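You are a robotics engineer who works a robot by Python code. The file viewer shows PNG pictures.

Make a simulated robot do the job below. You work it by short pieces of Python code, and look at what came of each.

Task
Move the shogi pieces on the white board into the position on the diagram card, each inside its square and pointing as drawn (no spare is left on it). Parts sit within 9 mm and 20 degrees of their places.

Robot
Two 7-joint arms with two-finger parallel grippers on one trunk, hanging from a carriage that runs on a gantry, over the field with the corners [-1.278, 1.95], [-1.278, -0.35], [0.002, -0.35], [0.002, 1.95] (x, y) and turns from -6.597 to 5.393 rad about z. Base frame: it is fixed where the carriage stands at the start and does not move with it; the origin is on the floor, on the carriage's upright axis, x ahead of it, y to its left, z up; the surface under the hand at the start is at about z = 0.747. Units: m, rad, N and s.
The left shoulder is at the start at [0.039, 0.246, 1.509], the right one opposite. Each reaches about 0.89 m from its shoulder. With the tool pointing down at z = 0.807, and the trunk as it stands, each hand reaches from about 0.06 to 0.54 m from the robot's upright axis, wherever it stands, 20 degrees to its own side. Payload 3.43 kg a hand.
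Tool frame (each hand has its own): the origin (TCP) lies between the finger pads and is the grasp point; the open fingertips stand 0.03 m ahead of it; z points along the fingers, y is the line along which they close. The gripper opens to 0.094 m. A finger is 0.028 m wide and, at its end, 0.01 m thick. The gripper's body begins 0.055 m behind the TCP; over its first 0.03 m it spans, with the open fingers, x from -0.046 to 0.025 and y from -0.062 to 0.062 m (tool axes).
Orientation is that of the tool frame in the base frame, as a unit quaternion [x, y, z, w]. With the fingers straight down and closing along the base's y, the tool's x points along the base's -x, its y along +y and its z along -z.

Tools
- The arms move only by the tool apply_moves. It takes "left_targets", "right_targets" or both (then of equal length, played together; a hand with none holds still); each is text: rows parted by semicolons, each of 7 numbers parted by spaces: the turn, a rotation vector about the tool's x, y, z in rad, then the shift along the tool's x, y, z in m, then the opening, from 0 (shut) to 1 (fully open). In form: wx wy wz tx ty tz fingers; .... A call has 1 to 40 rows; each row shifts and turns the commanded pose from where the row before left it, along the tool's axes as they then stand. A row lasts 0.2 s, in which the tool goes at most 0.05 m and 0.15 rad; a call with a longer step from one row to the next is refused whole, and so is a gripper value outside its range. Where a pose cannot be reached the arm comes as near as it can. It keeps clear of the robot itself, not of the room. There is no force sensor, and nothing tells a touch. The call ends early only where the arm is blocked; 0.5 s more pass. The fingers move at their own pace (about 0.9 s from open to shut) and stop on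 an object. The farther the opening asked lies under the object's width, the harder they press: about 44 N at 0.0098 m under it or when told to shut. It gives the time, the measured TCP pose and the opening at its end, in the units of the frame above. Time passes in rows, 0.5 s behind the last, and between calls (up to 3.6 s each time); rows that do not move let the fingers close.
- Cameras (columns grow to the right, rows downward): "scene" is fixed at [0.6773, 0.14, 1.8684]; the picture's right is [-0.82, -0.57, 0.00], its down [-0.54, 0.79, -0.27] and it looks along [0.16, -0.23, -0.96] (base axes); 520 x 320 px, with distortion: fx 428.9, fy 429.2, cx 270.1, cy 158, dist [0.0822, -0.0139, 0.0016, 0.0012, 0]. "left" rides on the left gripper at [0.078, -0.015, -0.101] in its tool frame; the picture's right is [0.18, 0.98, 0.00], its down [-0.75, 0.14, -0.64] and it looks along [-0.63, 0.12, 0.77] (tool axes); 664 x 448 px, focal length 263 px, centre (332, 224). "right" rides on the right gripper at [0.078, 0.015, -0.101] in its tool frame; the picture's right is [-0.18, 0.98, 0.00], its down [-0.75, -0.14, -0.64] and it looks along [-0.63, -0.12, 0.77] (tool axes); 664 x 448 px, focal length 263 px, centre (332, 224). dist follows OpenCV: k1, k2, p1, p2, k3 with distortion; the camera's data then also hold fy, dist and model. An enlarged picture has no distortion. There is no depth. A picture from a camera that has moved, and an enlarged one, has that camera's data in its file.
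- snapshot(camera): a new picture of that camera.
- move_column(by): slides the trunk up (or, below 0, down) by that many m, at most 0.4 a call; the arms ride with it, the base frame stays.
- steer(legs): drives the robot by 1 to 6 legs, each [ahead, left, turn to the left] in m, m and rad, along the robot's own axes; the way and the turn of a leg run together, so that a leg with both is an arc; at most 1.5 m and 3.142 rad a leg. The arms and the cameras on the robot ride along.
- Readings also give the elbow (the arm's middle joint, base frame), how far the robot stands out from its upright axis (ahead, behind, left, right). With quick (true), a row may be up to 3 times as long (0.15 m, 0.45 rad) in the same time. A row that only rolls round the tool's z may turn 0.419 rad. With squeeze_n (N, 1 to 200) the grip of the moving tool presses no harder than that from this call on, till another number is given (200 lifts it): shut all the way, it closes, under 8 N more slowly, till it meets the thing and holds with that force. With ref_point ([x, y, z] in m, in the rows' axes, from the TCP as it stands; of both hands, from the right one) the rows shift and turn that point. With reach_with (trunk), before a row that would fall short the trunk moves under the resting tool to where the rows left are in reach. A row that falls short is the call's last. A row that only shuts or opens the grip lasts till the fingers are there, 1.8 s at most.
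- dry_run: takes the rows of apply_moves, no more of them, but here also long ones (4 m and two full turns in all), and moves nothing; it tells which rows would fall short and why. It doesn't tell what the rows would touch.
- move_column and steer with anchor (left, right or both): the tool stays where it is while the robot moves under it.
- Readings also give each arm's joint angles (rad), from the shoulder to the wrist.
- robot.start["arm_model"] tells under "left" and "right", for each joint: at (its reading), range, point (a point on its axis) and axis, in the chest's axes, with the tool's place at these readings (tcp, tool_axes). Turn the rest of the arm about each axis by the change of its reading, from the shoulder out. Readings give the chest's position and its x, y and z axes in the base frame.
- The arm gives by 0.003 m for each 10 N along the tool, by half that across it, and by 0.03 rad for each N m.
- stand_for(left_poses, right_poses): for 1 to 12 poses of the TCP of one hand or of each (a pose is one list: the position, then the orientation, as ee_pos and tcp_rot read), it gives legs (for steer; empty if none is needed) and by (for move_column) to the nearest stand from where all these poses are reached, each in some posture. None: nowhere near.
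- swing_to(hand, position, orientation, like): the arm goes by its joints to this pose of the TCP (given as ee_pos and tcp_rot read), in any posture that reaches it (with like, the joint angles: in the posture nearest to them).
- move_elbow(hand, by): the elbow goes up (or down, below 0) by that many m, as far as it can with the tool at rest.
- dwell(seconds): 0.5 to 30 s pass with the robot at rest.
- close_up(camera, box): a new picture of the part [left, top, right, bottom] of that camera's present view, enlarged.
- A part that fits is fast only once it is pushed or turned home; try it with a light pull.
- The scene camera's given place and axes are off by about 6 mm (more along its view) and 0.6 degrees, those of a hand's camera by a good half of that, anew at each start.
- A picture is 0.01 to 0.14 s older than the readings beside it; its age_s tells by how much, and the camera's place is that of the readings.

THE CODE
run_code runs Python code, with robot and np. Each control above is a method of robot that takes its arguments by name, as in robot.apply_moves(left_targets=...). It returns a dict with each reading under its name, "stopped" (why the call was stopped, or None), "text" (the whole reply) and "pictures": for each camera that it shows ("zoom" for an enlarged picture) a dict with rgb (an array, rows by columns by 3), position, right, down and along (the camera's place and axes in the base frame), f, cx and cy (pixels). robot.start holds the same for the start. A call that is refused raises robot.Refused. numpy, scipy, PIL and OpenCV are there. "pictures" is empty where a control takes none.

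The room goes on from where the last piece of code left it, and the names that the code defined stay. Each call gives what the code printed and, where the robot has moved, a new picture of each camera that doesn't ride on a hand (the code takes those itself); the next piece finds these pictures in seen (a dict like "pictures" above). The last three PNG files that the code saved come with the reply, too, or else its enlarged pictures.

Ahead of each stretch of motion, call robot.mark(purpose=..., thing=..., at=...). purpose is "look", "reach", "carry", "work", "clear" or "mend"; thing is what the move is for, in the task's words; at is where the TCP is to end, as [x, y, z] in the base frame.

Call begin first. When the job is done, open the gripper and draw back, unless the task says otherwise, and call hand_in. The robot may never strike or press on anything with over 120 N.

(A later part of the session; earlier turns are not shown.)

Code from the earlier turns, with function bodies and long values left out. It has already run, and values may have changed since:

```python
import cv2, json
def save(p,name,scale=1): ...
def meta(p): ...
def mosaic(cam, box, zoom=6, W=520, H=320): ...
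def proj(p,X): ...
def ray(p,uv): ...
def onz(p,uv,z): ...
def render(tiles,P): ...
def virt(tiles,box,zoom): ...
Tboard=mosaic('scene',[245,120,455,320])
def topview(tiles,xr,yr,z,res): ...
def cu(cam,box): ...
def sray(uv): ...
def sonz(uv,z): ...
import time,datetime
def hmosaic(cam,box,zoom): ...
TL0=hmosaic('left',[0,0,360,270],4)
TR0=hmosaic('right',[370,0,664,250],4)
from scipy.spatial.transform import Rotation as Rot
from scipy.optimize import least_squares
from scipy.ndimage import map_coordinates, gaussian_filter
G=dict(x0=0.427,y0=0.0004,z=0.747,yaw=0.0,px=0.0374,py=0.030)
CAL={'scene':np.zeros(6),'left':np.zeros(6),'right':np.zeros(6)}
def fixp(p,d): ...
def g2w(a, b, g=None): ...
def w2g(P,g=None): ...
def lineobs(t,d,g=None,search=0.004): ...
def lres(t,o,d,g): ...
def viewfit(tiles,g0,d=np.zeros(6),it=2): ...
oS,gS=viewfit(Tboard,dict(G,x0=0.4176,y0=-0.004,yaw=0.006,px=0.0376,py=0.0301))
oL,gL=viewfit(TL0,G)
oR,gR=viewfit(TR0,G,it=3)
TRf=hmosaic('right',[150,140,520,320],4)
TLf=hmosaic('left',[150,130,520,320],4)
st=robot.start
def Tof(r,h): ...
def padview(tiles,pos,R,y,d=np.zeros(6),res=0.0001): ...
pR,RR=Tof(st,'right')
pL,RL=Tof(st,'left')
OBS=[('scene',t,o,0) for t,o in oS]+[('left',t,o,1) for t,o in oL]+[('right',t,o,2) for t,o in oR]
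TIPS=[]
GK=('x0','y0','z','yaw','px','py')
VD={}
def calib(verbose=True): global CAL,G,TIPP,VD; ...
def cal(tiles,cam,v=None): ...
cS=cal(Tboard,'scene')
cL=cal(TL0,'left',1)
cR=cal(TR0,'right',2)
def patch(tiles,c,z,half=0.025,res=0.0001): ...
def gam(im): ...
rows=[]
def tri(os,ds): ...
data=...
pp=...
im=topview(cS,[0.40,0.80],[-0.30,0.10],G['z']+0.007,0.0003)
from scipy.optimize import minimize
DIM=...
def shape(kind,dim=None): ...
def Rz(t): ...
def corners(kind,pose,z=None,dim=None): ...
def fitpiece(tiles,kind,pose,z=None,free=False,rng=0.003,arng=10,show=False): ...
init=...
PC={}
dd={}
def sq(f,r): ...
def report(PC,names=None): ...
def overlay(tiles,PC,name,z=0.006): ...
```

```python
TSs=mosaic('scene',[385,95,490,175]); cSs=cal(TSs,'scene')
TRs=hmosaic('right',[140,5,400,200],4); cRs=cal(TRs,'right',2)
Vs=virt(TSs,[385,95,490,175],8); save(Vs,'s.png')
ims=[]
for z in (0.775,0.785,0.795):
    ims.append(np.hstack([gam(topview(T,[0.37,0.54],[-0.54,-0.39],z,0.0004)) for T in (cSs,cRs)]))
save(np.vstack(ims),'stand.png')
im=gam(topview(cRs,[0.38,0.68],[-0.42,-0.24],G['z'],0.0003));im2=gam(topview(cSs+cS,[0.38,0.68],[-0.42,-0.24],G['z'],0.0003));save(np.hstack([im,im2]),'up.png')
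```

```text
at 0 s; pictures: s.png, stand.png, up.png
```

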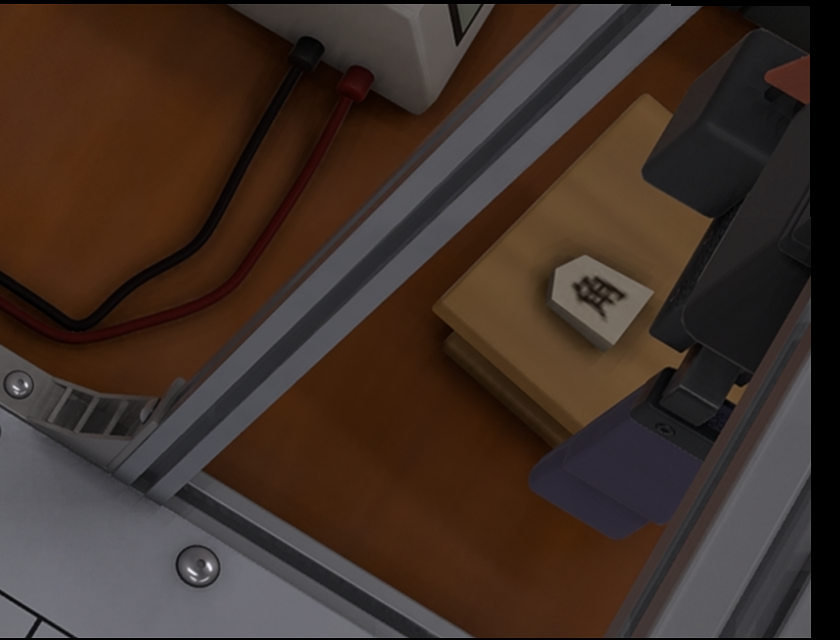

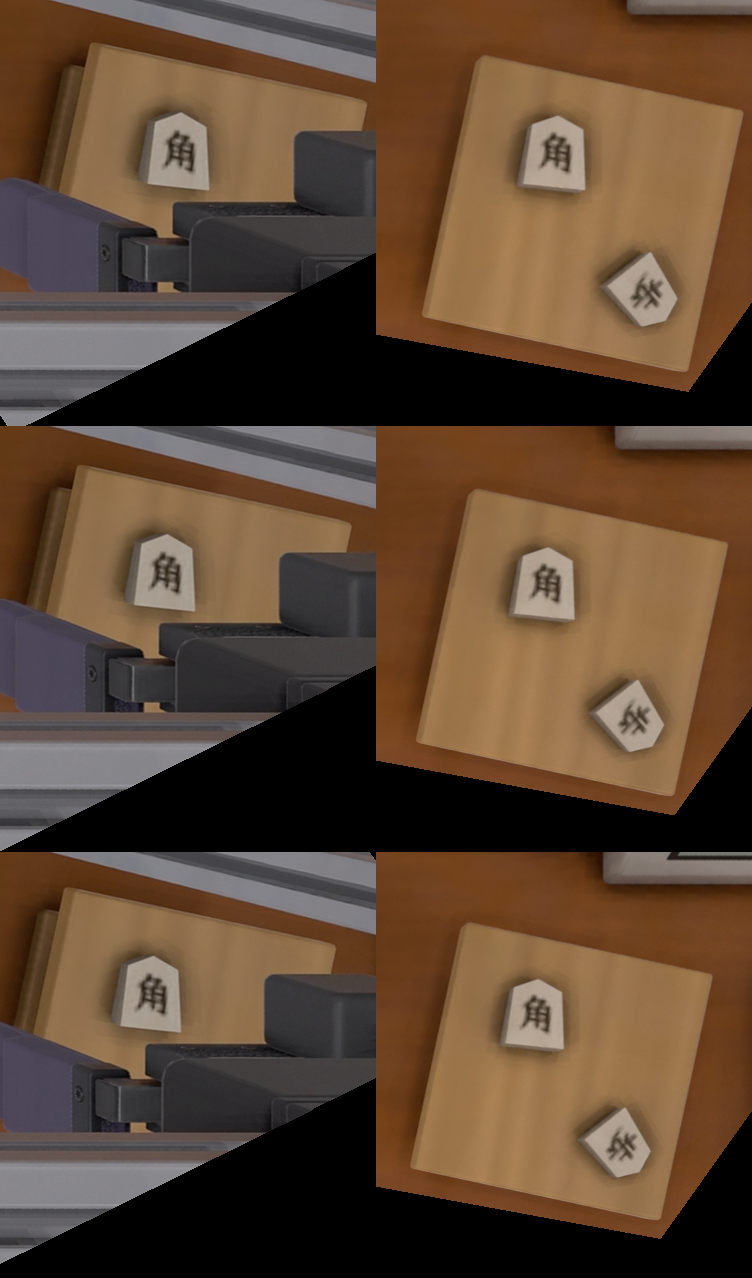

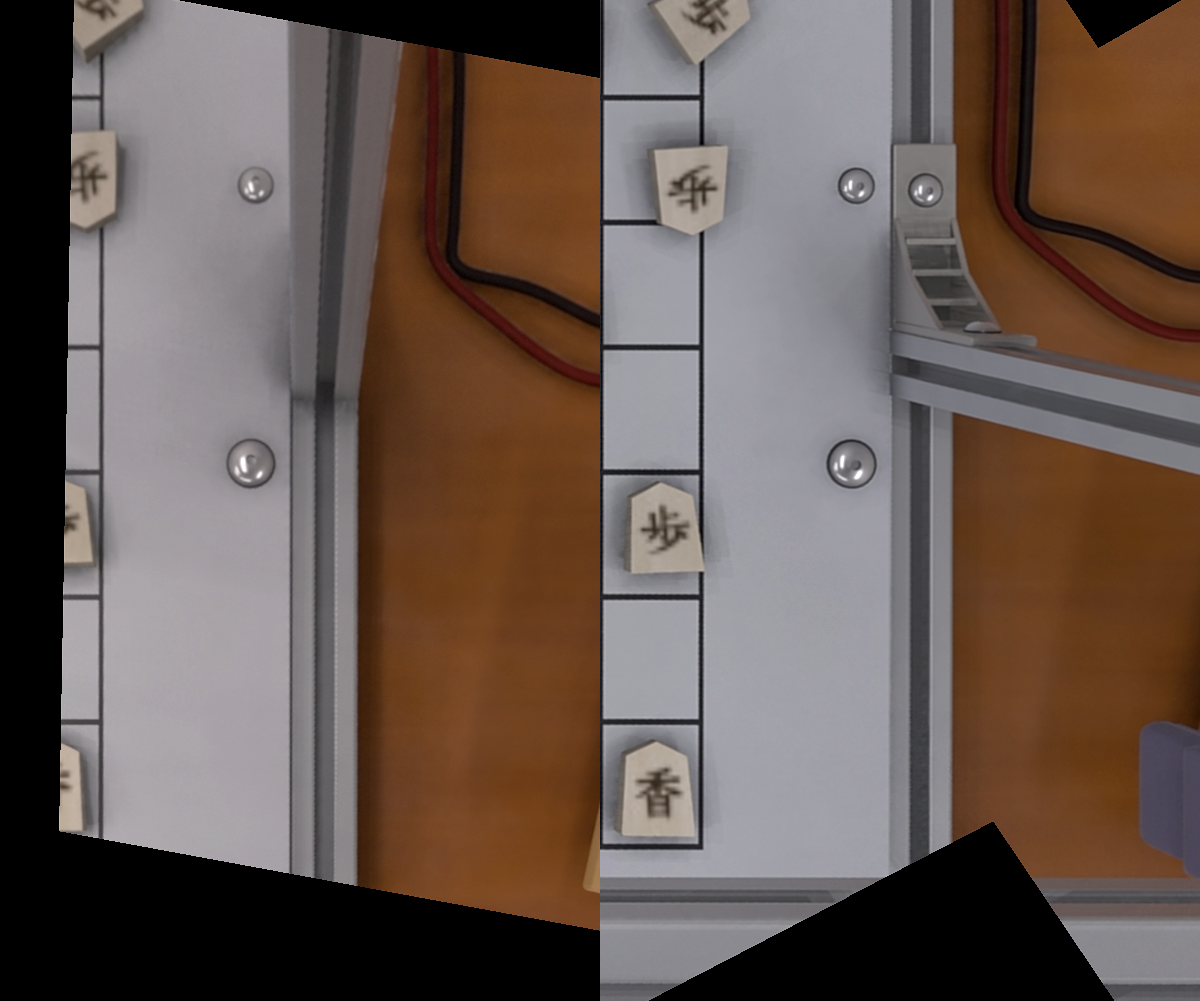

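```python
for z in (0.770,0.775,0.780):
    a=fitpiece(cSs,'B',[0.4785,-0.4605,0],z=z,rng=0.004);b=fitpiece(cRs,'B',[0.4785,-0.4605,0],z=z,rng=0.004);c=fitpiece(cRs,'P',[0.423,-0.497,np.radians(-130)],z=z,rng=0.004,free=True)
    print(z,a[0].round(4),round(a[1],2),b[0].round(4),round(b[1],2),c[0].round(4),round(c[1],2),c[2].round(2))
def rect(c,ux,hx,hy):
    uy=np.array([-ux[1],ux[0]]);return np.array([c+ux*hx+uy*hy,c-ux*hx+uy*hy,c-ux*hx-uy*hy,c+ux*hx-uy*hy])
def pdist(A,B):
    def sep(A,B):
        E=np.roll(A,-1,0)-A;N=np.stack([E[:,1],-E[:,0]],1);N/=np.linalg.norm(N,axis=1)[:,None]
        N*=np.sign(((A-A.mean(0))*N).sum(1))[:,None]
        return ((B@N.T).min(0)-(A*N).sum(1)).max()
    return max(sep(A,B),sep(B,A))
def fingers(c,psi,gap):
    ux=np.array([np.cos(psi),np.sin(psi)]);uy=np.array([-ux[1],ux[0]])
    return [rect(np.array(c[:2])+s*uy*(gap/2+0.005),ux,0.014,0.005) for s in(1,-1)]
def poly(n,x): return corners(n[0],x)[:,:2]
def gw(n,grip): return DIM[n[0]][0 if grip=='s' else 1]/1000
def clear(n,x,grip,others,extra):
    psi=x[2]+(0 if grip=='s' else np.pi/2);F=fingers(x,psi,gw(n,grip)+extra)
    return min([(min(pdist(f,poly(m,y)) for f in F),m) for m,y in others.items() if m!=n and np.hypot(*(y[:2]-x[:2]))<0.07]+[(0.03,'')])
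def tgt(f,r,th,dx=0,dy=0): return np.r_[sq(f,r)+np.array([dx,dy])/1000,np.radians(th)]
for n in ['Sa','Pa','Sb','G32','Pb','Pc','Pd','Na','Nb','Pe','P14','Pf','Ra','Rb','Sc','Ga','Ka','Gb','Sd','Ba']:
    print(n,[(g,round(clear(n,PC[n],g,PC,0.008)[0]*1000,1),clear(n,PC[n],g,PC,0.008)[1]) for g in 'sl'])
```

```text
0.77 [ 0.4806 -0.4609 -0.1031] 3.69 [ 0.4795 -0.4613 -0.1038] 3.6 [ 0.4222 -0.4981 -2.4796] 3.64 [21.9  26.17  6.8 ]
0.775 [ 0.4815 -0.4581 -0.1032] 3.63 [ 0.4784 -0.4593 -0.1064] 3.13 [ 0.4221 -0.4956 -2.4813] 3.66 [21.56 25.83  6.8 ]
0.78 [ 0.4825 -0.4554 -0.1051] 3.52 [ 0.4771 -0.4572 -0.1153] 2.64 [ 0.4221 -0.4931 -2.4792] 3.67 [21.24 25.41  6.8 ]
Sa [('s', 30.0, ''), ('l', np.float64(19.5), 'Pa')]
Pa [('s', np.float64(22.5), 'G52'), ('l', np.float64(15.7), 'Sb')]
Sb [('s', np.float64(-5.7), 'N21'), ('l', np.float64(9.4), 'N21')]
G32 [('s', np.float64(-8.5), 'K42'), ('l', np.float64(2.7), 'P23')]
Pb [('s', np.float64(14.3), 'Na'), ('l', np.float64(7.6), 'Pc')]
Pc [('s', np.float64(6.4), 'Pb'), ('l', np.float64(11.4), 'Nb')]
Pd [('s', np.float64(12.0), 'P14'), ('l', np.float64(4.1), 'P23')]
Na [('s', np.float64(24.7), 'Pb'), ('l', np.float64(13.9), 'Pb')]
Nb [('s', np.float64(18.6), 'Pe'), ('l', np.float64(12.8), 'P76')]
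Pe [('s', np.float64(17.3), 'Nb'), ('l', np.float64(2.8), 'P53')]
P14 [('s', np.float64(12.0), 'Pf'), ('l', np.float64(10.4), 'Pd')]
Pf [('s', np.float64(14.4), 'P34'), ('l', np.float64(16.5), 'P14')]
Ra [('s', np.float64(21.4), 'P57'), ('l', np.float64(4.7), 'P57')]
Rb [('s', np.float64(9.1), 'P17'), ('l', np.float64(20.9), 'P17')]
Sc [('s', np.float64(9.2), 'L99'), ('l', np.float64(-4.9), 'N89')]
Ga [('s', np.float64(1.1), 'Ka'), ('l', np.float64(12.2), 'Ka')]
Ka [('s', np.float64(-9.1), 'Gb'), ('l', np.float64(3.3), 'Gb')]
Gb [('s', np.float64(-9.3), 'Ka'), ('l', np.float64(3.7), 'Sd')]
Sd [('s', np.float64(-7.2), 'Gb'), ('l', np.float64(7.9), 'Gb')]
Ba [('s', 30.0, ''), ('l', 30.0, '')]
at 0 s; pictures: none, as the robot has not moved
```

```python
ZST=0.769
PS=np.array([0.4222,-0.4985,np.radians(-142.1)])
TG={'81':('R',8,1,180),'29':('R',2,9,0),'22':('S',2,2,180),'54':('S',5,4,180),'56':('S',5,6,0),'77':('S',7,7,0),'73':('N',7,3,180),'37':('N',3,7,0),'44':('B',4,4,180),'78':('G',7,8,0),'48':('G',4,8,0),'68':('K',6,8,0),'32':('G',3,2,180),
'94':('P',9,4,180),'74':('P',7,4,180),'64':('P',6,4,180),'85':('P',8,5,180),'25':('P',2,5,0),'46':('P',4,6,0),'36':('P',3,6,0),'14':('P',1,4,180)}
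OFF={('22','l'):-2.4,('44','l'):-4.5,('77','l'):-1.5,('68','l'):-2.5}
OPT={'Sa':['54'],'Sb':['22'],'Sc':['56'],'Sd':['77'],'Ra':['29','81'],'Rb':['29','81'],'Na':['73'],'Nb':['37'],'Ba':['44'],'Ga':['78'],'Gb':['48'],'Ka':['68'],'G32':['32'],'P14':['14'],
'Pa':['74','64','85','46','25','36'],'Pb':['94','85'],'Pc':['74','64','85','94'],'Pd':['25','36','46'],'Pe':['74','64','85'],'Pf':['25','36','46'],'Ps':['36','46','25']}
ALL=dict(PC,Ps=PS)
UP=rect(np.array([0.5715,-0.337]),np.array([1.,0]),0.012,0.010)
def upclear(c,psi):
    ux=-np.array([np.cos(psi),np.sin(psi)])
    return min(pdist(rect(np.array(c[:2])-0.0105*ux,ux,0.0355,0.062),UP),pdist(rect(np.array(c[:2])+0.06*ux,ux,0.06,0.045),UP))
def wrap(a): return (a+np.pi)%(2*np.pi)-np.pi
def tp(t,g): k,f,r,th=TG[t];return tgt(f,r,th,OFF.get((t,g),0))
fixed={n:x for n,x in PC.items() if n not in OPT}
moves=[]
for n,ts in OPT.items():
    for t in ts:
        for g in 'sl':
            x=ALL[n];y=tp(t,g)
            need=0.0015 if t not in('22','44') else 0.0
            if clear(n,x,g,fixed,0.006)[0]<0.0015 or clear(n,y,g,fixed,0.002)[0]<need: continue
            blk=set()
            for m in OPT:
                if m==n: continue
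                if clear(n,x,g,{m:ALL[m]},0.006)[0]<0.002 or clear(n,y,g,{m:ALL[m]},0.003)[0]<0.003 or pdist(poly(n,y),poly(m,ALL[m]))<0.003: blk.add(m)
            tb=set()
            for t2 in TG:
                if t2==t: continue
                m=TG[t2][0]+'x';y2=tp(t2,'l')
                if clear(n,x,g,{m:y2},0.006)[0]<0.002 or clear(n,y,g,{m:y2},0.003)[0]<0.002: tb.add(t2)
            for k in range(-3,4):
                p0=x[2]+(0 if g=='s' else np.pi/2)+k*np.pi;p1=p0+wrap(y[2]-x[2])
                lo,hi=(-125,135) if n!='Ps' else (-150,110)
                if min(p0,p1)<np.radians(lo) or max(p0,p1)>np.radians(hi): continue
                if min(upclear(x,p0),upclear(y,p1))<0.018: continue
                moves.append(dict(n=n,t=t,g=g,x=x,y=y,p0=p0,p1=p1,blk=blk,tb=tb))
print(len(moves))
def cst(a,pa,b,pb):
    d=np.hypot(*(a[:2]-b[:2]));r=abs(pa-pb);return max(d/0.04,r/0.15)+0.3*(d/0.04+r/0.15)
beam={(frozenset(),frozenset(),-1):(0,[])}
for step in range(len(OPT)):
    nb={}
    for (dn,dt,last),(c,path) in beam.items():
        a,pa=(np.array([0.494,-0.343]),0) if last<0 else (moves[last]['y'],moves[last]['p1'])
        for i,m in enumerate(moves):
            if (step==0)!=(m['n']=='Ps') or m['n'] in dn or m['t'] in dt or not m['blk']<=dn or m['tb']&dt: continue
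            d2=dn|{m['n']};t2=dt|{m['t']};key=(d2,t2,i)
            c2=c+cst(a,pa,m['x'],m['p0'])+cst(m['x'],m['p0'],m['y'],m['p1'])+(30 if (m['t'] in('22','44') and step<6) else 0)
            if key not in nb or nb[key][0]>c2: nb[key]=(c2,path+[i])
    fe={}
    def rest(dn,dt):
        if (dn,dt) not in fe:
            s=0
            for n in OPT:
                if n in dn: continue
                cs=[m['c'] for m in bym[n] if m['t'] not in dt and not m['tb']&dt]
                s+=(min(cs)+4) if cs else 1e3
            fe[(dn,dt)]=s
        return fe[(dn,dt)]
    if step==0:
        bym={n:[m for m in moves if m['n']==n] for n in OPT}
        for m in moves: m['c']=cst(m['x'],m['p0'],m['y'],m['p1'])
    beam=dict(sorted(nb.items(),key=lambda kv:kv[1][0]+rest(kv[0][0],kv[0][1]))[:2500])
c,path=min(beam.values());print(c)
cur=dict(ALL)
for i in path:
    m=moves[i];c0=clear(m['n'],m['x'],m['g'],cur,0.006);c1=clear(m['n'],m['y'],m['g'],cur,0.002);cur[m['n']]=m['y']
    print(m['n'],m['t'],m['g'],'%.0f -> %.0f'%(np.degrees(m['p0']),np.degrees(m['p1'])),'pick %.1f %s place %.1f %s'%(c0[0]*1e3,c0[1],c1[0]*1e3,c1[1]),'up %.0f %.0f'%(upclear(m['x'],m['p0'])*1e3,upclear(m['y'],m['p1'])*1e3))
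```

```text
71
Traceback (most recent call last):
  File "code13", line 65, in <module>
    c,path=min(beam.values());print(c)
           ~~~^^^^^^^^^^^^^^^
ValueError: min() iterable argument is empty
at 0 s; pictures: none, as the robot has not moved
```

```python
print(step)
for m in moves: print(m['n'],m['t'],m['g'],'%.0f -> %.0f'%(np.degrees(m['p0']),np.degrees(m['p1'])),sorted(m['blk']),sorted(m['tb']))
```

```text
20
Sa 54 s -102 -> 0 ['Pe'] ['44', '64']
Sb 22 l -96 -> -90 [] []
Sb 22 l 84 -> 90 [] []
Sc 56 s 3 -> 0 ['Ra'] ['46', '78']
Sd 77 l -95 -> -90 [] ['29', '78']
Sd 77 l 85 -> 90 [] ['29', '78']
Ra 29 l -104 -> -90 [] ['56']
Ra 29 l 76 -> 90 [] ['56']
Ra 81 l 76 -> -90 [] ['56']
Rb 29 l -44 -> 90 [] ['37']
Rb 81 l -44 -> -90 [] ['37']
Na 73 s 8 -> 0 ['Pc'] ['94']
Na 73 l -82 -> -90 ['Pc'] ['74']
Na 73 l 98 -> 90 ['Pc'] ['74']
Nb 37 s 22 -> 0 ['Rb'] ['64', '74', '85']
Nb 37 l -68 -> -90 ['Rb'] ['36', '74']
Ba 44 l 11 -> 90 [] []
Ga 78 s 13 -> 0 ['Sc'] ['68']
Ga 78 l -77 -> -90 ['Sc'] ['68', '77']
Ga 78 l 103 -> 90 ['Sc'] ['68', '77']
Gb 48 s 1 -> 0 ['Ka', 'Rb', 'Sd'] []
Gb 48 l -89 -> -90 [] []
Gb 48 l 91 -> 90 [] []
Ka 68 s 3 -> 0 ['Ga', 'Gb'] ['78']
G32 32 l -88 -> -90 [] []
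G32 32 l 92 -> 90 [] []
Pa 74 s 92 -> 0 ['Nb'] ['64']
Pa 74 l 2 -> -90 ['Nb', 'Pc'] ['73']
Pa 64 s 92 -> 0 ['Nb', 'Pe'] ['54', '74']
Pa 64 l 2 -> -90 ['Nb', 'Pe'] []
Pa 85 s 92 -> 0 ['Nb'] []
Pa 85 l 2 -> -90 [] []
Pa 46 s -88 -> 0 ['Ra'] ['36', '56']
Pa 46 l 2 -> 90 ['Ra'] []
Pa 25 s -88 -> 0 ['Pf'] []
Pa 36 s -88 -> 0 ['Pf'] ['46']
Pb 94 s -61 -> 0 ['Na'] []
Pb 94 l 29 -> 90 ['Na'] []
Pb 85 s -61 -> 0 ['Nb'] ['94']
Pb 85 l 29 -> 90 [] ['94']
Pc 74 s 1 -> 0 ['Nb'] ['64', '73']
Pc 74 l -89 -> -90 ['Nb'] ['73']
Pc 74 l 91 -> 90 ['Nb'] ['73']
Pc 64 s 1 -> 0 ['Nb', 'Pe'] ['54', '73', '74']
Pc 64 l -89 -> -90 ['Nb', 'Pe'] ['73', '74']
Pc 64 l 91 -> 90 ['Nb', 'Pe'] ['73', '74']
Pc 85 s 1 -> 0 ['Nb'] ['73']
Pc 85 l -89 -> -90 [] ['73', '74']
Pc 85 l 91 -> 90 [] ['73', '74']
Pc 94 s 1 -> 0 ['Na'] ['73']
Pc 94 l -89 -> -90 ['Na', 'Pb'] ['73', '74']
Pc 94 l 91 -> 90 ['Na', 'Pb'] ['73', '74']
Pd 25 s -56 -> 0 ['Pf'] []
Pd 36 s -56 -> 0 ['Pf'] ['46']
Pd 46 s -56 -> 0 ['Ra'] ['36', '56']
Pe 74 s -16 -> 0 ['Nb'] ['44', '54', '64']
Pe 74 l -106 -> -90 ['Nb', 'Pc'] ['44', '54', '73']
Pe 74 l 74 -> 90 ['Nb', 'Pc'] ['44', '54', '73']
Pe 64 s -16 -> 0 ['Nb'] ['44', '54', '74']
Pe 64 l -106 -> -90 ['Nb'] ['44', '54']
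Pe 64 l 74 -> 90 ['Nb'] ['44', '54']
Pe 85 s -16 -> 0 ['Nb'] ['44', '54', '64']
Pe 85 l -106 -> -90 [] ['44', '54']
Pe 85 l 74 -> 90 [] ['44', '54']
Pf 25 l 6 -> -90 [] ['36']
Pf 36 l 6 -> -90 [] ['25', '37']
Pf 46 l 6 -> -90 ['Ra'] ['25', '36']
Ps 36 s -142 -> 0 ['Pf'] ['46']
Ps 46 s -142 -> 0 ['Ra'] ['36', '56']
Ps 46 l -52 -> 90 ['Ra'] []
Ps 25 s -142 -> 0 ['Pf'] []
at 0 s; pictures: none, as the robot has not moved
```

```python
OFF[('68','l')]=-3.0
OPT['Ps']=['36','46','25','85'];OPT['Pe']=['74','64','85']
def plan(first):
    global moves
    moves=[]
    for n,ts in OPT.items():
        for t in ts:
            for g in 'sl':
                x=ALL[n];y=tp(t,g)
                need=0.0015 if t not in('22','44') else 0.0
                if clear(n,x,g,fixed,0.006)[0]<0.0015 or clear(n,y,g,fixed,0.002)[0]<need: continue
                blk=set(m for m in OPT if m!=n and (clear(n,x,g,{m:ALL[m]},0.006)[0]<0.002 or clear(n,y,g,{m:ALL[m]},0.003)[0]<0.003 or pdist(poly(n,y),poly(m,ALL[m]))<0.003))
                tb=set(t2 for t2 in TG if t2!=t and (clear(n,x,g,{TG[t2][0]+'x':tp(t2,'l')},0.006)[0]<0.002 or clear(n,y,g,{TG[t2][0]+'x':tp(t2,'l')},0.003)[0]<0.002))
                for k in range(-3,4):
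                    p0=x[2]+(0 if g=='s' else np.pi/2)+k*np.pi;p1=p0+wrap(y[2]-x[2])
                    lo,hi=(-125,135) if n!='Ps' else (-150,110)
                    if min(p0,p1)<np.radians(lo) or max(p0,p1)>np.radians(hi): continue
                    if min(upclear(x,p0),upclear(y,p1))<0.018: continue
                    moves.append(dict(n=n,t=t,g=g,x=x,y=y,p0=p0,p1=p1,blk=blk,tb=tb,c=cst(x,p0,y,p1)))
    bym={n:[m for m in moves if m['n']==n] for n in OPT}
    beam={(frozenset(),frozenset(),-1):(0,[])}
    for step in range(len(OPT)):
        nb={}
        for (dn,dt,last),(c,path) in beam.items():
            a,pa=(np.array([0.494,-0.343]),0) if last<0 else (moves[last]['y'],moves[last]['p1'])
            for i,m in enumerate(moves):
                if (step==(0 if first else len(OPT)-1))!=(m['n']=='Ps') or m['n'] in dn or m['t'] in dt or not m['blk']<=dn or m['tb']&dt: continue
                key=(dn|{m['n']},dt|{m['t']},i)
                c2=c+cst(a,pa,m['x'],m['p0'])+m['c']+(30 if (m['t'] in('22','44','68','77','78') and step<5) else 0)
                if key not in nb or nb[key][0]>c2: nb[key]=(c2,path+[i])
        fe={}
        def rest(dn,dt):
            if (dn,dt) not in fe:
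                s=0
                for n in OPT:
                    if n in dn: continue
                    cs=[m['c'] for m in bym[n] if m['t'] not in dt and not m['tb']&dt]
                    s+=(min(cs)+4) if cs else 1e3
                fe[(dn,dt)]=s
            return fe[(dn,dt)]
        beam=dict(sorted(nb.items(),key=lambda kv:kv[1][0]+rest(kv[0][0],kv[0][1]))[:6000])
    c,path=min(beam.values());print(c)
    cur=dict(ALL)
    for i in path:
        m=moves[i];c0=clear(m['n'],m['x'],m['g'],cur,0.006);c1=clear(m['n'],m['y'],m['g'],cur,0.002);cur[m['n']]=m['y']
        print(m['n'],m['t'],m['g'],'%.0f -> %.0f'%(np.degrees(m['p0']),np.degrees(m['p1'])),'pick %.1f %s place %.1f %s'%(c0[0]*1e3,c0[1],c1[0]*1e3,c1[1]),'up %.0f %.0f'%(upclear(m['x'],m['p0'])*1e3,upclear(m['y'],m['p1'])*1e3))
    return [moves[i] for i in path]
PA=plan(True);PB=plan(False)
R_DOWN=np.diag([-1.,1,-1])
def Rt(psi): return Rz(psi)@R_DOWN
def pose7(p,psi): return [float(v) for v in p]+Rot.from_matrix(Rt(psi)).as_quat().tolist()
zt=G['z']+0.031
pp=[pose7([*m['x'][:2],zt],m['p0']) for m in PA if m['n'] in('Pa','Sa','Sb','Ba','Sd','Sc','Pd','Pb')]
print(robot.stand_for(right_poses=pp)['text'])
```

```text
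Traceback (most recent call last):
  File "code15", line 48, in <module>
    PA=plan(True);PB=plan(False)
  File "code15", line 42, in plan
    c,path=min(beam.values());print(c)
           ~~~^^^^^^^^^^^^^^^
ValueError: min() iterable argument is empty
at 0 s; pictures: none, as the robot has not moved
```

```python
import random,math
for n in ('Pa','Pb','Pc','Pd','Pe','Pf','Ps'): OPT[n]=['94','74','64','85','25','46','36']
moves=[]
for n,ts in OPT.items():
    for t in ts:
        for g in 'sl':
            x=ALL[n];y=tp(t,g)
            need=0.0015 if t not in('22','44') else 0.0
            if clear(n,x,g,fixed,0.006)[0]<0.0015 or clear(n,y,g,fixed,0.002)[0]<need: continue
            blk=set(m for m in OPT if m!=n and (clear(n,x,g,{m:ALL[m]},0.006)[0]<0.002 or clear(n,y,g,{m:ALL[m]},0.003)[0]<0.003 or pdist(poly(n,y),poly(m,ALL[m]))<0.003))
            tb=set(t2 for t2 in TG if t2!=t and (clear(n,x,g,{TG[t2][0]+'x':tp(t2,'l')},0.006)[0]<0.002 or clear(n,y,g,{TG[t2][0]+'x':tp(t2,'l')},0.003)[0]<0.002))
            for k in range(-3,4):
                p0=x[2]+(0 if g=='s' else np.pi/2)+k*np.pi;p1=p0+wrap(y[2]-x[2])
                lo,hi=(-125,135) if n!='Ps' else (-150,110)
                if min(p0,p1)<np.radians(lo) or max(p0,p1)>np.radians(hi): continue
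                if min(upclear(x,p0),upclear(y,p1))<0.018: continue
                moves.append(dict(n=n,t=t,g=g,x=x,y=y,p0=p0,p1=p1,blk=blk,tb=tb,c=cst(x,p0,y,p1)))
M=len(moves);print(M)
TC=[[cst(a['y'],a['p1'],b['x'],b['p0']) for b in moves] for a in moves]
SC=[cst(np.array([0.494,-0.343]),0,b['x'],b['p0']) for b in moves]
BAD=[[int(b['n'] in a['blk'])+int(a['t'] in b['tb'])+int(a['t']==b['t']) for b in moves] for a in moves] # a before b
byn={n:[i for i,m in enumerate(moves) if m['n']==n] for n in OPT}
def cost(p):
    c=SC[p[0]];v=0
    for k,i in enumerate(p):
        c+=moves[i]['c']+(TC[p[k-1]][i] if k else 0);B=BAD[i]
        for j in p[k+1:]: v+=B[j]
        if k<5 and moves[i]['t'] in('22','44','68','77','78'): c+=10
    return c+40*v,v
def sa(first,N=120000):
    ns=[n for n in OPT if n!='Ps'];random.shuffle(ns);ns=['Ps']+ns if first else ns+['Ps']
    p=[random.choice(byn[n]) for n in ns];c,v=cost(p);best=(c,v,p);lo,hi=(1,21) if first else (0,20)
    for it in range(N):
        T=15*(0.02)**(it/N);q=list(p);r=random.random()
        if r<0.35:
            i=q.pop(random.randrange(lo,hi));
            if random.random()<0.4:i=random.choice(byn[moves[i]['n']])
            q.insert(random.randrange(lo,hi),i)
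        elif r<0.55:
            a=random.randrange(lo,hi-2);l=random.randint(2,min(5,hi-a));s=q[a:a+l];del q[a:a+l];b=random.randint(lo,hi-l);q[b:b]=s
        else:
            k=random.randrange(21);old=moves[q[k]]['t'];q[k]=random.choice(byn[moves[q[k]]['n']])
            for j in range(21):
                if j!=k and moves[q[j]]['t']==moves[q[k]]['t']:
                    o=[i for i in byn[moves[q[j]]['n']] if moves[i]['t']==old]
                    if o:q[j]=random.choice(o)
        c2,v2=cost(q)
        if c2<c or random.random()<math.exp((c-c2)/T):
            p,c=q,c2
            if c<best[0]:best=(c,v2,p)
    return best
def showplan(path):
    cur=dict(ALL)
    for m in path:
        c0=clear(m['n'],m['x'],m['g'],cur,0.006);c1=clear(m['n'],m['y'],m['g'],cur,0.002);cur[m['n']]=m['y']
        print(m['n'],m['t'],m['g'],'%.0f -> %.0f'%(np.degrees(m['p0']),np.degrees(m['p1'])),'pick %.1f %s place %.1f %s'%(c0[0]*1e3,c0[1],c1[0]*1e3,c1[1]),'up %.0f %.0f'%(upclear(m['x'],m['p0'])*1e3,upclear(m['y'],m['p1'])*1e3))
t0=time.time();RES={}
for first in (True,False):
    rs=[sa(first) for _ in range(5)];print([(round(r[0]),r[1]) for r in rs],time.time()-t0);b=min(rs);RES[first]=[moves[i] for i in b[2]];showplan(RES[first])
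R_DOWN=np.diag([-1.,1,-1])
def Rt(psi): return Rz(psi)@R_DOWN
def pose7(p,psi): return [float(v) for v in p]+Rot.from_matrix(Rt(psi)).as_quat().tolist()
zt=G['z']+0.031
pp=[pose7([*m['x'][:2],zt],m['p0']) for m in RES[True] if m['n'] in('Pa','Sa','Sb','Ba','Sd','Sc','Pd','Pb')]
print(robot.stand_for(right_poses=pp)['text'])
```

```text
112
Traceback (most recent call last):
  File "code16", line 59, in <module>
    rs=[sa(first) for _ in range(5)];print([(round(r[0]),r[1]) for r in rs],time.time()-t0);b=min(rs);RES[first]=[moves[i] for i in b[2]];showplan(RES[first])
        ~~^^^^^^^
  File "code16", line 32, in sa
    p=[random.choice(byn[n]) for n in ns];c,v=cost(p);best=(c,v,p);lo,hi=(1,21) if first else (0,20)
       ~~~~~~~~~~~~~^^^^^^^^
IndexError: Cannot choose from an empty sequence
at 0 s; pictures: none, as the robot has not moved
```

```python
print({n:len(v) for n,v in byn.items()})
for g in 'sl':
  for k in range(-2,2):
    x=ALL['P14'];y=tp('14',g);p0=x[2]+(0 if g=='s' else np.pi/2)+k*np.pi;p1=p0+wrap(y[2]-x[2])
    print(g,np.degrees(p0).round(),upclear(x,p0).round(4),upclear(y,p1).round(4))
```

```text
{'Sa': 1, 'Sb': 2, 'Sc': 1, 'Sd': 2, 'Ra': 3, 'Rb': 2, 'Na': 3, 'Nb': 2, 'Ba': 1, 'Ga': 3, 'Gb': 3, 'Ka': 3, 'G32': 2, 'P14': 0, 'Pa': 12, 'Pb': 14, 'Pc': 13, 'Pd': 7, 'Pe': 15, 'Pf': 11, 'Ps': 12}
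s -537.0 -0.0026 0.0096
s -357.0 0.0134 0.0236
s -177.0 -0.0026 0.0096
s 3.0 0.0134 0.0236
l -447.0 0.0126 0.0256
l -267.0 -0.0027 0.0036
l -87.0 0.0126 0.0256
l 93.0 -0.0027 0.0036
at 0 s; pictures: none, as the robot has not moved
```

```python
for g,p in (('l',-np.pi/2),('s',0.0)):
    x=ALL['P14'];y=tp('14',g);p0=p+wrap(x[2]-y[2]);moves.append(dict(n='P14',t='14',g=g,x=x,y=y,p0=p0,p1=p,blk={'Pd'},tb=set(),c=cst(x,p0,y,p)+(0 if g=='l' else 50)))
TC=[[cst(a['y'],a['p1'],b['x'],b['p0']) for b in moves] for a in moves]
SC=[cst(np.array([0.494,-0.343]),0,b['x'],b['p0']) for b in moves]
BAD=[[int(b['n'] in a['blk'])+int(a['t'] in b['tb'])+int(a['t']==b['t']) for b in moves] for a in moves]
byn={n:[i for i,m in enumerate(moves) if m['n']==n] for n in OPT}
t0=time.time();RES={}
for first in (True,False):
    rs=[sa(first) for _ in range(5)];print([(round(r[0]),r[1]) for r in rs],time.time()-t0);b=min(rs);RES[first]=[moves[i] for i in b[2]];showplan(RES[first])
R_DOWN=np.diag([-1.,1,-1])
def Rt(psi): return Rz(psi)@R_DOWN
def pose7(p,psi): return [float(v) for v in p]+Rot.from_matrix(Rt(psi)).as_quat().tolist()
zt=G['z']+0.031
pp=[pose7([*m['x'][:2],zt],m['p0']) for m in RES[True] if m['n'] in('Pa','Sa','Sb','Ba','Sd','Sc','Pd','Pb')]
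print(robot.stand_for(right_poses=pp)['text'])
```

```text
[(283, 0), (288, 1), (279, 0), (299, 1), (306, 1)] 6.1653053760528564
Ps 85 l -52 -> -90 pick 30.0  place 3.6 Nb up 139 236
Pf 25 l 6 -> -90 pick 17.0 P14 place 8.8 P34 up 42 56
Rb 81 l -44 -> -90 pick 20.9 P17 place 4.3 L91 up 81 236
Nb 37 l -68 -> -90 pick 13.3 Ps place 30.0  up 186 86
Gb 48 l -89 -> -90 pick 3.8 Ka place 4.5 Nb up 116 116
Sd 77 l -95 -> -90 pick 12.8 Gb place 1.6 P76 up 81 206
Ra 29 l -104 -> -90 pick 5.7 P57 place 4.8 L19 up 131 56
Pd 36 s -56 -> 0 pick 12.9 P14 place 10.2 Pf up 47 70
Sc 56 s 3 -> 0 pick 7.4 Sd place 12.1 P67 up 223 130
Ga 78 s 13 -> 0 pick 2.0 Ka place 7.7 Sd up 191 190
Pc 74 s 1 -> 0 pick 7.4 Pb place 10.2 Ps up 205 190
Na 73 s 8 -> 0 pick 18.2 Ps place 10.2 Pc up 272 190
Pb 46 l 29 -> -90 pick 24.5 Na place 4.0 Sc up 219 116
Ka 68 l -87 -> -90 pick 4.3 Gb place 1.8 P67 up 151 176
Pe 94 l -106 -> -90 pick 3.8 P53 place 5.0 Ps up 151 266
Sa 54 s -102 -> 0 pick 3.6 Rb place 10.9 P43 up 234 130
Ba 44 l 11 -> 90 pick 30.0  place 0.6 P43 up 330 42
Pa 64 l 2 -> -90 pick 16.7 Sb place 4.0 Sa up 137 176
G32 32 l -88 -> -90 pick 2.7 P23 place 2.6 K42 up 81 86
Sb 22 l -96 -> -90 pick 9.2 N21 place 0.4 P23 up 110 59
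P14 14 l -87 -> -90 pick 16.3 P23 place 6.8 P23 up 13 26
[(270, 0), (268, 0), (276, 0), (273, 0), (272, 0)] 12.342795848846436
Pf 25 l 6 -> -90 pick 17.0 P14 place 8.8 P34 up 42 56
G32 32 l -88 -> -90 pick 2.7 P23 place 2.6 K42 up 81 86
Rb 81 l -44 -> -90 pick 20.9 P17 place 4.3 L91 up 81 236
Nb 37 l -68 -> -90 pick 13.8 P76 place 30.0  up 186 86
Gb 48 l -89 -> -90 pick 3.8 Ka place 4.5 Nb up 116 116
Sd 77 l -95 -> -90 pick 12.8 Gb place 1.6 P76 up 81 206
Ra 29 l -104 -> -90 pick 5.7 P57 place 4.8 L19 up 131 56
Pd 36 s -56 -> 0 pick 12.9 P14 place 10.2 Pf up 47 70
Pe 85 s -16 -> 0 pick 17.2 P53 place 12.3 P76 up 135 220
Sc 56 s 3 -> 0 pick 7.4 Sd place 12.1 P67 up 223 130
Ga 78 s 13 -> 0 pick 2.0 Ka place 7.7 Sd up 191 190
Pb 46 l 29 -> -90 pick 8.5 Pc place 4.0 Sc up 219 116
Ka 68 l -87 -> -90 pick 4.3 Gb place 1.8 P67 up 151 176
P14 14 l -87 -> -90 pick 16.3 P23 place 6.8 P23 up 13 26
Sb 22 l -96 -> -90 pick 9.2 N21 place 0.4 P23 up 110 59
Sa 54 s -102 -> 0 pick 3.6 Rb place 10.9 P43 up 234 130
Pc 74 s 1 -> 0 pick 30.0  place 10.2 Pe up 205 190
Na 73 s 8 -> 0 pick 18.2 Pe place 10.2 Pc up 272 190
Ba 44 l 11 -> 90 pick 30.0  place 0.6 P43 up 330 42
Pa 94 s 92 -> 0 pick 23.5 G52 place 10.3 Pe up 149 250
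Ps 64 l -52 -> -90 pick 30.0  place 4.0 Sa up 139 176
legs: [[0.0, 0.0, 1.047]]
by: -0.3
at 0 s; pictures: scene
```

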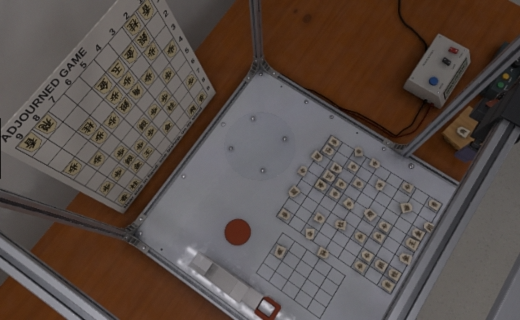

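```python
AM=st['arm_model']
def fk(h,q):
    m=AM[h];R=np.eye(3);t=np.zeros(3);pts=[]
    for i in range(7):
        p=np.array(m['point'][i]);pts.append(R@p+t);a=np.array(m['axis'][i]);Ri=Rot.from_rotvec(a/np.linalg.norm(a)*(q[i]-m['at'][i])).as_matrix()
        t=t+R@(p-Ri@p);R=R@Ri
    return R@np.array(m['tcp'])+t,R@np.array(m['tool_axes']).T,np.array(pts)
def ik(h,p,R,stance,q0,w=0.02):
    cx,cy,hd,cz=stance;B=Rz(hd);pl=B.T@(np.array(p)-[cx,cy,cz]);Rl=B.T@R;rg=np.array(AM[h]['range'])
    q=np.clip(q0,rg[:,0]+1e-3,rg[:,1]-1e-3)
    for ww in (w,w/30):
        qq=q.copy()
        def f(q):
            a,b,_=fk(h,q);return np.r_[(a-pl)*5,Rot.from_matrix(b@Rl.T).as_rotvec(),ww*(q-qq)]
        s=least_squares(f,q,bounds=(rg[:,0],rg[:,1]));q=s.x
    return q,np.linalg.norm(s.fun[:6]),fk(h,q)[2]@B.T+[cx,cy,cz]
q0=np.array(AM['right']['at'])
np.set_printoptions(suppress=True,linewidth=160)
for stance in ((0,0.0,np.radians(45),1.27),(0,0.03,np.radians(55),1.28)):
    print(stance)
    for m in RES[True]:
        if m['n'] not in('Ps','Pa','Sa','Ba','Sd','Pd','P14','Sc','Sb'):continue
        for x,p in((m['x'],m['p0']),(m['y'],m['p1'])):
            q,e,P=ik('right',[*x[:2],zt+(0.022 if x[1]<-0.4 else 0)],Rt(p),stance,q0)
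            print(m['n'],q.round(2),round(e,4),'elbow',P[3].round(2))
```

```text
(0, 0.0, np.float64(0.7853981633974483), 1.27)
Ps [-0.08  0.07  1.69  1.73  0.31 -1.82 -0.3 ] 0.0 elbow [ 0.22 -0.21  0.94]
Ps [ 0.02  0.18  0.24  1.65  0.87 -1.8   1.25] 0.0 elbow [ 0.28 -0.17  0.94]
Sd [-0.44 -0.21  0.63  2.16  0.71 -1.72  1.08] 0.0 elbow [ 0.08 -0.19  0.96]
Sd [-0.22  0.11  0.26  1.92  0.79 -1.8   1.35] 0.0 elbow [ 0.2  -0.21  0.94]
Pd [ 0.15  0.28  0.91  1.37  0.47 -1.7   0.36] 0.0 elbow [ 0.33 -0.18  0.96]
Pd [-0.08 -0.06  0.88  1.86  0.12 -1.76 -0.21] 0.0 elbow [ 0.2  -0.15  0.93]
Sc [-0.28 -0.07  0.36  2.03  0.18 -1.75  0.19] 0.0 elbow [ 0.15 -0.18  0.94]
Sc [-0.1  -0.05  0.7   1.87  0.15 -1.76 -0.06] 0.0 elbow [ 0.2  -0.16  0.93]
Sa [ 0.57  0.3   0.52  0.89  0.84 -1.5   1.15] 0.0 elbow [ 0.42 -0.09  1.02]
Sa [ 0.07  0.09  0.71  1.63  0.14 -1.74 -0.07] 0.0 elbow [ 0.27 -0.15  0.94]
Ba [ 0.46  0.17  0.32  1.13  0.14 -1.61  0.1 ] 0.0 elbow [ 0.37 -0.07  0.98]
Ba [ 0.15  0.04  1.01  1.62 -0.57 -1.76 -1.22] 0.0 elbow [ 0.28 -0.13  0.94]
Pa [ 0.43  0.38  0.69  1.    0.06 -1.56 -0.07] 0.0 elbow [ 0.41 -0.14  1.  ]
Pa [ 0.07  0.21  0.42  1.56  0.85 -1.78  1.08] 0.0 elbow [ 0.3  -0.17  0.94]
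Sb [ 0.46  0.4   0.7   0.95  0.73 -1.54  0.94] 0.0 elbow [ 0.42 -0.14  1.01]
Sb [ 0.25  0.33  0.74  1.24  0.76 -1.67  0.8 ] 0.0 elbow [ 0.36 -0.17  0.97]
P14 [ 0.01  0.2   0.84  1.55  0.73 -1.76  0.74] 0.0 elbow [ 0.28 -0.19  0.94]
P14 [ 0.03  0.22  0.81  1.53  0.76 -1.76  0.79] 0.0 elbow [ 0.29 -0.19  0.95]
(0, 0.03, np.float64(0.9599310885968813), 1.28)
Ps [-0.14  0.18  2.03  1.53  0.25 -1.75 -0.4 ] 0.0 elbow [ 0.26 -0.18  0.96]
Ps [-0.11  0.11  0.58  1.74  0.86 -1.78  1.11] 0.0 elbow [ 0.26 -0.12  0.94]
Sd [-0.29 -0.37  1.09  2.12  0.78 -1.7   0.71] 0.0 elbow [ 0.1  -0.09  0.96]
Sd [-0.3  -0.05  0.62  1.97  0.8  -1.76  1.13] 0.0 elbow [ 0.18 -0.14  0.95]
Pd [ 0.06  0.31  1.25  1.34  0.43 -1.67  0.23] 0.0 elbow [ 0.35 -0.13  0.97]
Pd [-0.06 -0.11  1.25  1.85  0.12 -1.74 -0.41] 0.0 elbow [ 0.21 -0.08  0.94]
Sc [-0.31 -0.25  0.71  2.09  0.19 -1.69 -0.04] 0.0 elbow [ 0.13 -0.11  0.96]
Sc [-0.1  -0.13  1.06  1.89  0.16 -1.73 -0.26] 0.0 elbow [ 0.2  -0.08  0.94]
Sa [ 0.38  0.39  0.79  1.02  0.86 -1.55  1.02] 0.0 elbow [ 0.42 -0.05  1.  ]
Sa [ 0.01  0.06  1.06  1.67  0.13 -1.73 -0.23] 0.0 elbow [ 0.27 -0.09  0.94]
Ba [ 0.27  0.2   0.6   1.32  0.14 -1.65  0.  ] 0.0 elbow [ 0.36 -0.04  0.97]
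Ba [ 0.11  0.05  1.35  1.63 -0.6  -1.74 -1.37] 0.0 elbow [ 0.29 -0.07  0.95]
Pa [ 0.26  0.43  1.01  1.07  0.04 -1.58 -0.18] 0.0 elbow [ 0.41 -0.1   1.  ]
Pa [-0.04  0.16  0.77  1.62  0.84 -1.76  0.93] 0.0 elbow [ 0.29 -0.11  0.95]
Sb [ 0.29  0.48  1.03  0.99  0.71 -1.54  0.83] 0.0 elbow [ 0.43 -0.1   1.01]
Sb [ 0.13  0.36  1.09  1.25  0.73 -1.65  0.68] 0.0 elbow [ 0.37 -0.12  0.98]
P14 [-0.03  0.19  1.2   1.52  0.7  -1.73  0.57] 0.0 elbow [ 0.3  -0.13  0.95]
P14 [-0.02  0.21  1.17  1.5   0.73 -1.72  0.63] 0.0 elbow [ 0.31 -0.13  0.95]
at 0 s; pictures: none, as the robot has not moved
```

```python
PLAN=RES[True]
CMD=dict(p=np.array([0.495,-0.343,1.019]),R=Rt(0),o=1.0)
LOG=[]
OMAX=0.094
def mkrows(way):
    p,R=CMD['p'],CMD['R'];rows=[]
    for p2,R2,o in way:
        w=Rot.from_matrix(R.T@R2).as_rotvec();t=R.T@(np.array(p2)-p);rows.append(' '.join('%.6f'%v for v in [*w,*t,o]));p,R=np.array(p2),R2
    return ';'.join(rows)
def psi_of(R): return np.arctan2(-R[1,0],-R[0,0])
def brief(r):
    p,R=Tof(r,'right')
    print('t',r['t'],'stopped',r['stopped'],'meas-cmd mm',((p-CMD['p'])*1000).round(1),'rot mrad',(Rot.from_matrix(R@CMD['R'].T).as_rotvec()*1000).round(1),'open',r['right_opening'],'q',r['right_joint angles'],'elbow',r['right_elbow'],'chest',r['chest position'])
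def go(way,**kw):
    r=robot.apply_moves(right_targets=mkrows(way),**kw)
    CMD.update(p=np.array(way[-1][0]),R=way[-1][1],o=way[-1][2]);LOG.append((dict(CMD),r));brief(r);return r
def ease(s): s=np.clip(s,0,1);return s*s*(3-2*s)
def glide(p0,R0,p1,R1,o,n=None,vmax=0.045,wmax=0.145):
    w=Rot.from_matrix(R0.T@R1).as_rotvec();d=np.linalg.norm(np.array(p1)-p0)
    n=n or max(3,int(np.ceil(1.35*max(d/vmax,np.linalg.norm(w)/wmax))))
    return [(p0+(np.array(p1)-p0)*s,R0@Rot.from_rotvec(w*s).as_matrix(),o) for s in trap(n)]
def trap(n,a=0.25):
    t=np.arange(1,n+1)/n;v=1/(1-a)
    return np.where(t<a,v*t*t/(2*a),np.where(t>1-a,1-v*(1-t)**2/(2*a),v*(t-a/2)))
robot.mark(purpose='reach',thing='pawn on the piece stand',at=[0.422,-0.4985,0.80])
r=robot.steer(legs=[[0,0,0.785]],anchor='right');print(r['text']);brief(r)
p=robot.snapshot(camera='left')['pictures']['left'];save(p,'l.png');print(meta(p))
p=robot.snapshot(camera='right')['pictures']['right'];print(meta(p))
```

```text
t: 1.9
left_ee_pos: [0.4235, 0.185, 0.9881]
left_tcp_rot: [-0.087, 0.996, 0.0, 0.0]
left_opening: 0.0942
left_joint angles: [0.113, -0.038, -0.319, 1.541, -0.009, -1.662, 0.33]
left_elbow: [0.0662, 0.2374, 1.1753]
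right_ee_pos: [0.4942, -0.3434, 1.02]
right_tcp_rot: [-0.001, 1.0, 0.001, 0.0]
right_opening: 0.0939
right_joint angles: [0.098, 0.037, 0.447, 1.646, -0.047, -1.752, -0.229]
right_elbow: [0.1445, -0.2505, 1.1783]
trunk travel left (down, up): [-0.662, 0.119]
robot x, y, heading: [-0.0017, -0.001, 0.175]
stands out: [0.501, 0.094, 0.306, 0.488]
chest position: [-0.0018, -0.001, 1.51]
chest axes: [[0.9847, 0.1742, 0.0], [-0.1742, 0.9847, 0.0001], [0.0, -0.0001, 1.0]]
cut short: leg 1
t 1.9 stopped None meas-cmd mm [-0.8 -0.4  1. ] rot mrad [2. 0. 2.] open 0.0939 q [0.098, 0.037, 0.447, 1.646, -0.047, -1.752, -0.229] elbow [0.1445, -0.2505, 1.1783] chest [-0.0018, -0.001, 1.51]
{'position': [0.3514, 0.1577, 1.0891], 'right': [-0.3515, 0.9362, -0.0001], 'down': [0.7171, 0.2693, 0.6427], 'along': [0.6017, 0.2258, -0.7661], 'f': 263.2, 'cx': 332.0, 'cy': 224.0, 'age_s': 0.019}
{'position': [0.4161, -0.329, 1.1196], 'right': [0.1819, 0.9833, 0.0009], 'down': [0.7549, -0.1403, 0.6407], 'along': [0.6301, -0.1159, -0.7678], 'f': 263.2, 'cx': 332.0, 'cy': 224.0, 'age_s': 0.042}
at 2 s; pictures: scene, l.png
```

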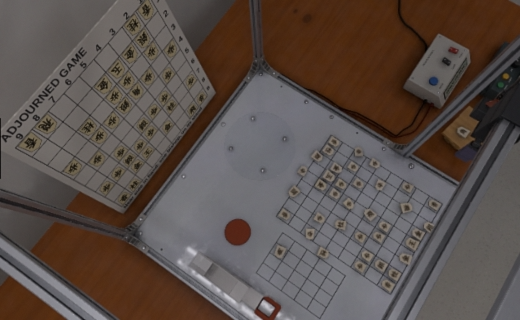

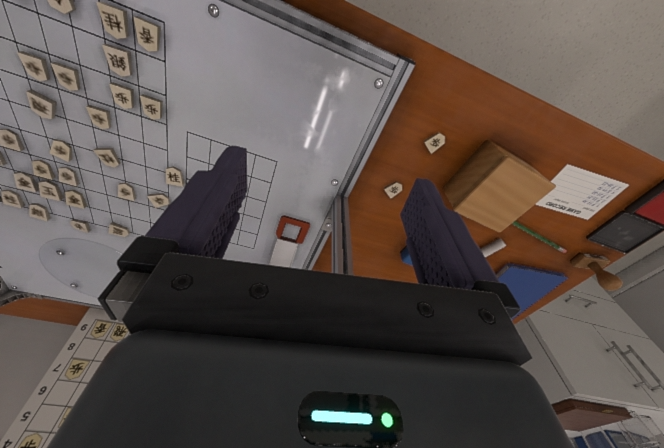

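```python
CMD['p']=np.array([0.4945,-0.343,1.0195])
m=PLAN[0];o=(0.0265+0.012)/OMAX
way=glide(CMD['p'],CMD['R'],np.array([0.4222,-0.4985,1.045]),Rt(m['p0']),o)
n=len(way);s=np.diff(np.r_[0,trap(n)])
left=';'.join('0 0 0 %.5f 0 %.5f 1'%(0.12*k,-0.10*k) for k in s)
print(n,robot.dry_run(right_targets=mkrows(way),left_targets=left)['text'][-300:])
r=go(way,left_targets=left);print(r['left_ee_pos'],r['left_joint angles'],r['stands out'])
V1=hmosaic('right',[200,0,480,230],3);print(meta(V1[0]))
p=robot.snapshot(camera='right')['pictures']['right'];save(p,'r.png')
p=robot.snapshot(camera='left')['pictures']['left'];save(p,'l.png')
```

```text
9 every row is in reach
t 5.0 stopped None meas-cmd mm [-1.7 -4.2  0.8] rot mrad [ 0.   0.  -1.9] open 0.0384 q [0.141, 0.063, 0.944, 1.681, -0.311, -1.827, 0.442] elbow [0.1525, -0.2705, 1.1803] chest [-0.0019, -0.0011, 1.5097]
[0.3065, 0.163, 1.0847] [-0.145, 0.075, -0.443, 2.115, 0.01, -1.953, 0.44] [0.383, 0.094, 0.328, 0.622]
{'position': [0.3847, -0.4336, 1.1471], 'right': [0.8895, 0.4571, 0.0003], 'down': [0.3506, -0.6827, 0.6411], 'along': [0.2933, -0.5701, -0.7674], 'f': 789.6, 'cx': 396.1, 'cy': 672.1, 'age_s': 0.052}
at 5 s; pictures: scene, r.png, l.png
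```

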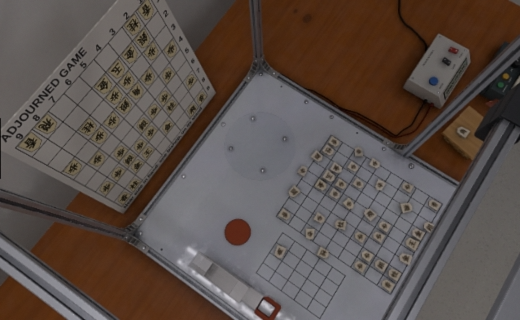

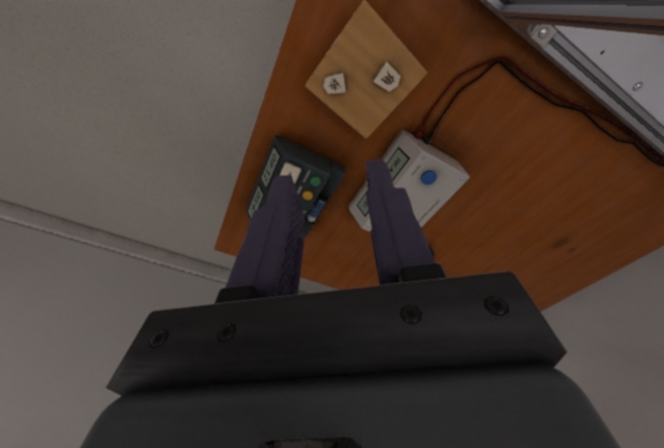

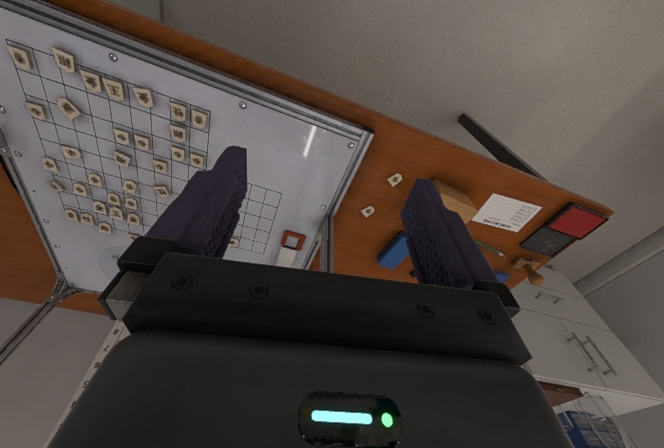

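```python
def fkw(r,h='right'):
    p,R,_=fk(h,r[h+'_joint angles']);B=np.array(r['chest axes']).T;return B@p+r['chest position'],B@R
print(fkw(st)[0],st['right_ee_pos'],fkw(r)[0],r['right_ee_pos'],CMD['p'],r['right_tcp_rot'],r['robot x, y, heading'],r['chest axes'])
print(r['text'])
c1=cal(V1,'right')
for z in (0.764,0.769,0.774):
    a=fitpiece(c1,'P',PS,z=z,rng=0.005,free=True);b=fitpiece(c1,'B',[0.480,-0.4615,-0.1],z=z,rng=0.005,free=True)
    a0=fitpiece(cRs,'P',PS,z=z,rng=0.005,free=True);b0=fitpiece(cRs,'B',[0.480,-0.4615,-0.1],z=z,rng=0.005,free=True)
    print(z,a[0].round(4),a[2].round(2),b[0].round(4),b[2].round(2),'|',a0[0].round(4),a0[2].round(2),b0[0].round(4),b0[2].round(2))
save(gam(topview(c1,[0.35,0.56],[-0.64,-0.39],0.769,0.0003)),'t.png')
```

```text
[ 0.49398484 -0.343902    1.0198093 ] [0.4943, -0.3429, 1.0179] [ 0.42090476 -0.50357367  1.04671039] [0.4205, -0.5027, 1.0458] [ 0.4222 -0.4985  1.045 ] [0.44, 0.898, 0.0, 0.0] [-0.0017, -0.001, 0.175] [[0.9848, 0.1735, -0.0001], [-0.1735, 0.9848, 0.0], [0.0001, 0.0, 1.0]]
t: 5.0
left_ee_pos: [0.3065, 0.163, 1.0847]
left_tcp_rot: [-0.087, 0.996, 0.0, 0.0]
left_opening: 0.0942
left_joint angles: [-0.145, 0.075, -0.443, 2.115, 0.01, -1.953, 0.44]
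left_elbow: [-0.0248, 0.2582, 1.1705]
right_ee_pos: [0.4205, -0.5027, 1.0458]
right_tcp_rot: [0.44, 0.898, 0.0, 0.0]
right_opening: 0.0384
right_joint angles: [0.141, 0.063, 0.944, 1.681, -0.311, -1.827, 0.442]
right_elbow: [0.1525, -0.2705, 1.1803]
left joints allow a turn about the tool's z of: [0.0, -2.793]
right joints allow a turn about the tool's z of: [3.491, -0.175]
trunk travel left (down, up): [-0.662, 0.119]
robot x, y, heading: [-0.0017, -0.001, 0.175]
stands out: [0.383, 0.094, 0.328, 0.622]
chest position: [-0.0019, -0.0011, 1.5097]
chest axes: [[0.9848, 0.1735, -0.0001], [-0.1735, 0.9848, 0.0], [0.0001, 0.0, 1.0]]
0.764 [ 0.4215 -0.5023 -2.4854] [22.22 26.81  6.8 ] [ 0.4798 -0.465  -0.1067] [25.31 29.75  8.2 ] | [ 0.4223 -0.5011 -2.4838] [22.31 26.65  6.8 ] [ 0.4806 -0.4637 -0.0993] [25.09 29.76  8.2 ]
0.769 [ 0.421  -0.5013 -2.4825] [21.93 26.42  6.8 ] [ 0.4785 -0.4646 -0.106 ] [24.9  29.38  8.2 ] | [ 0.4222 -0.4986 -2.4815] [21.97 26.26  6.8 ] [ 0.4796 -0.4617 -0.1018] [24.73 29.31  8.2 ]
0.774 [ 0.4205 -0.5004 -2.4815] [21.62 26.04  6.8 ] [ 0.4772 -0.4642 -0.1073] [24.57 28.97  8.2 ] | [ 0.4221 -0.4961 -2.4801] [21.64 25.9   6.8 ] [ 0.4787 -0.4597 -0.1032] [24.36 28.89  8.2 ]
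at 5 s; pictures: t.png
```

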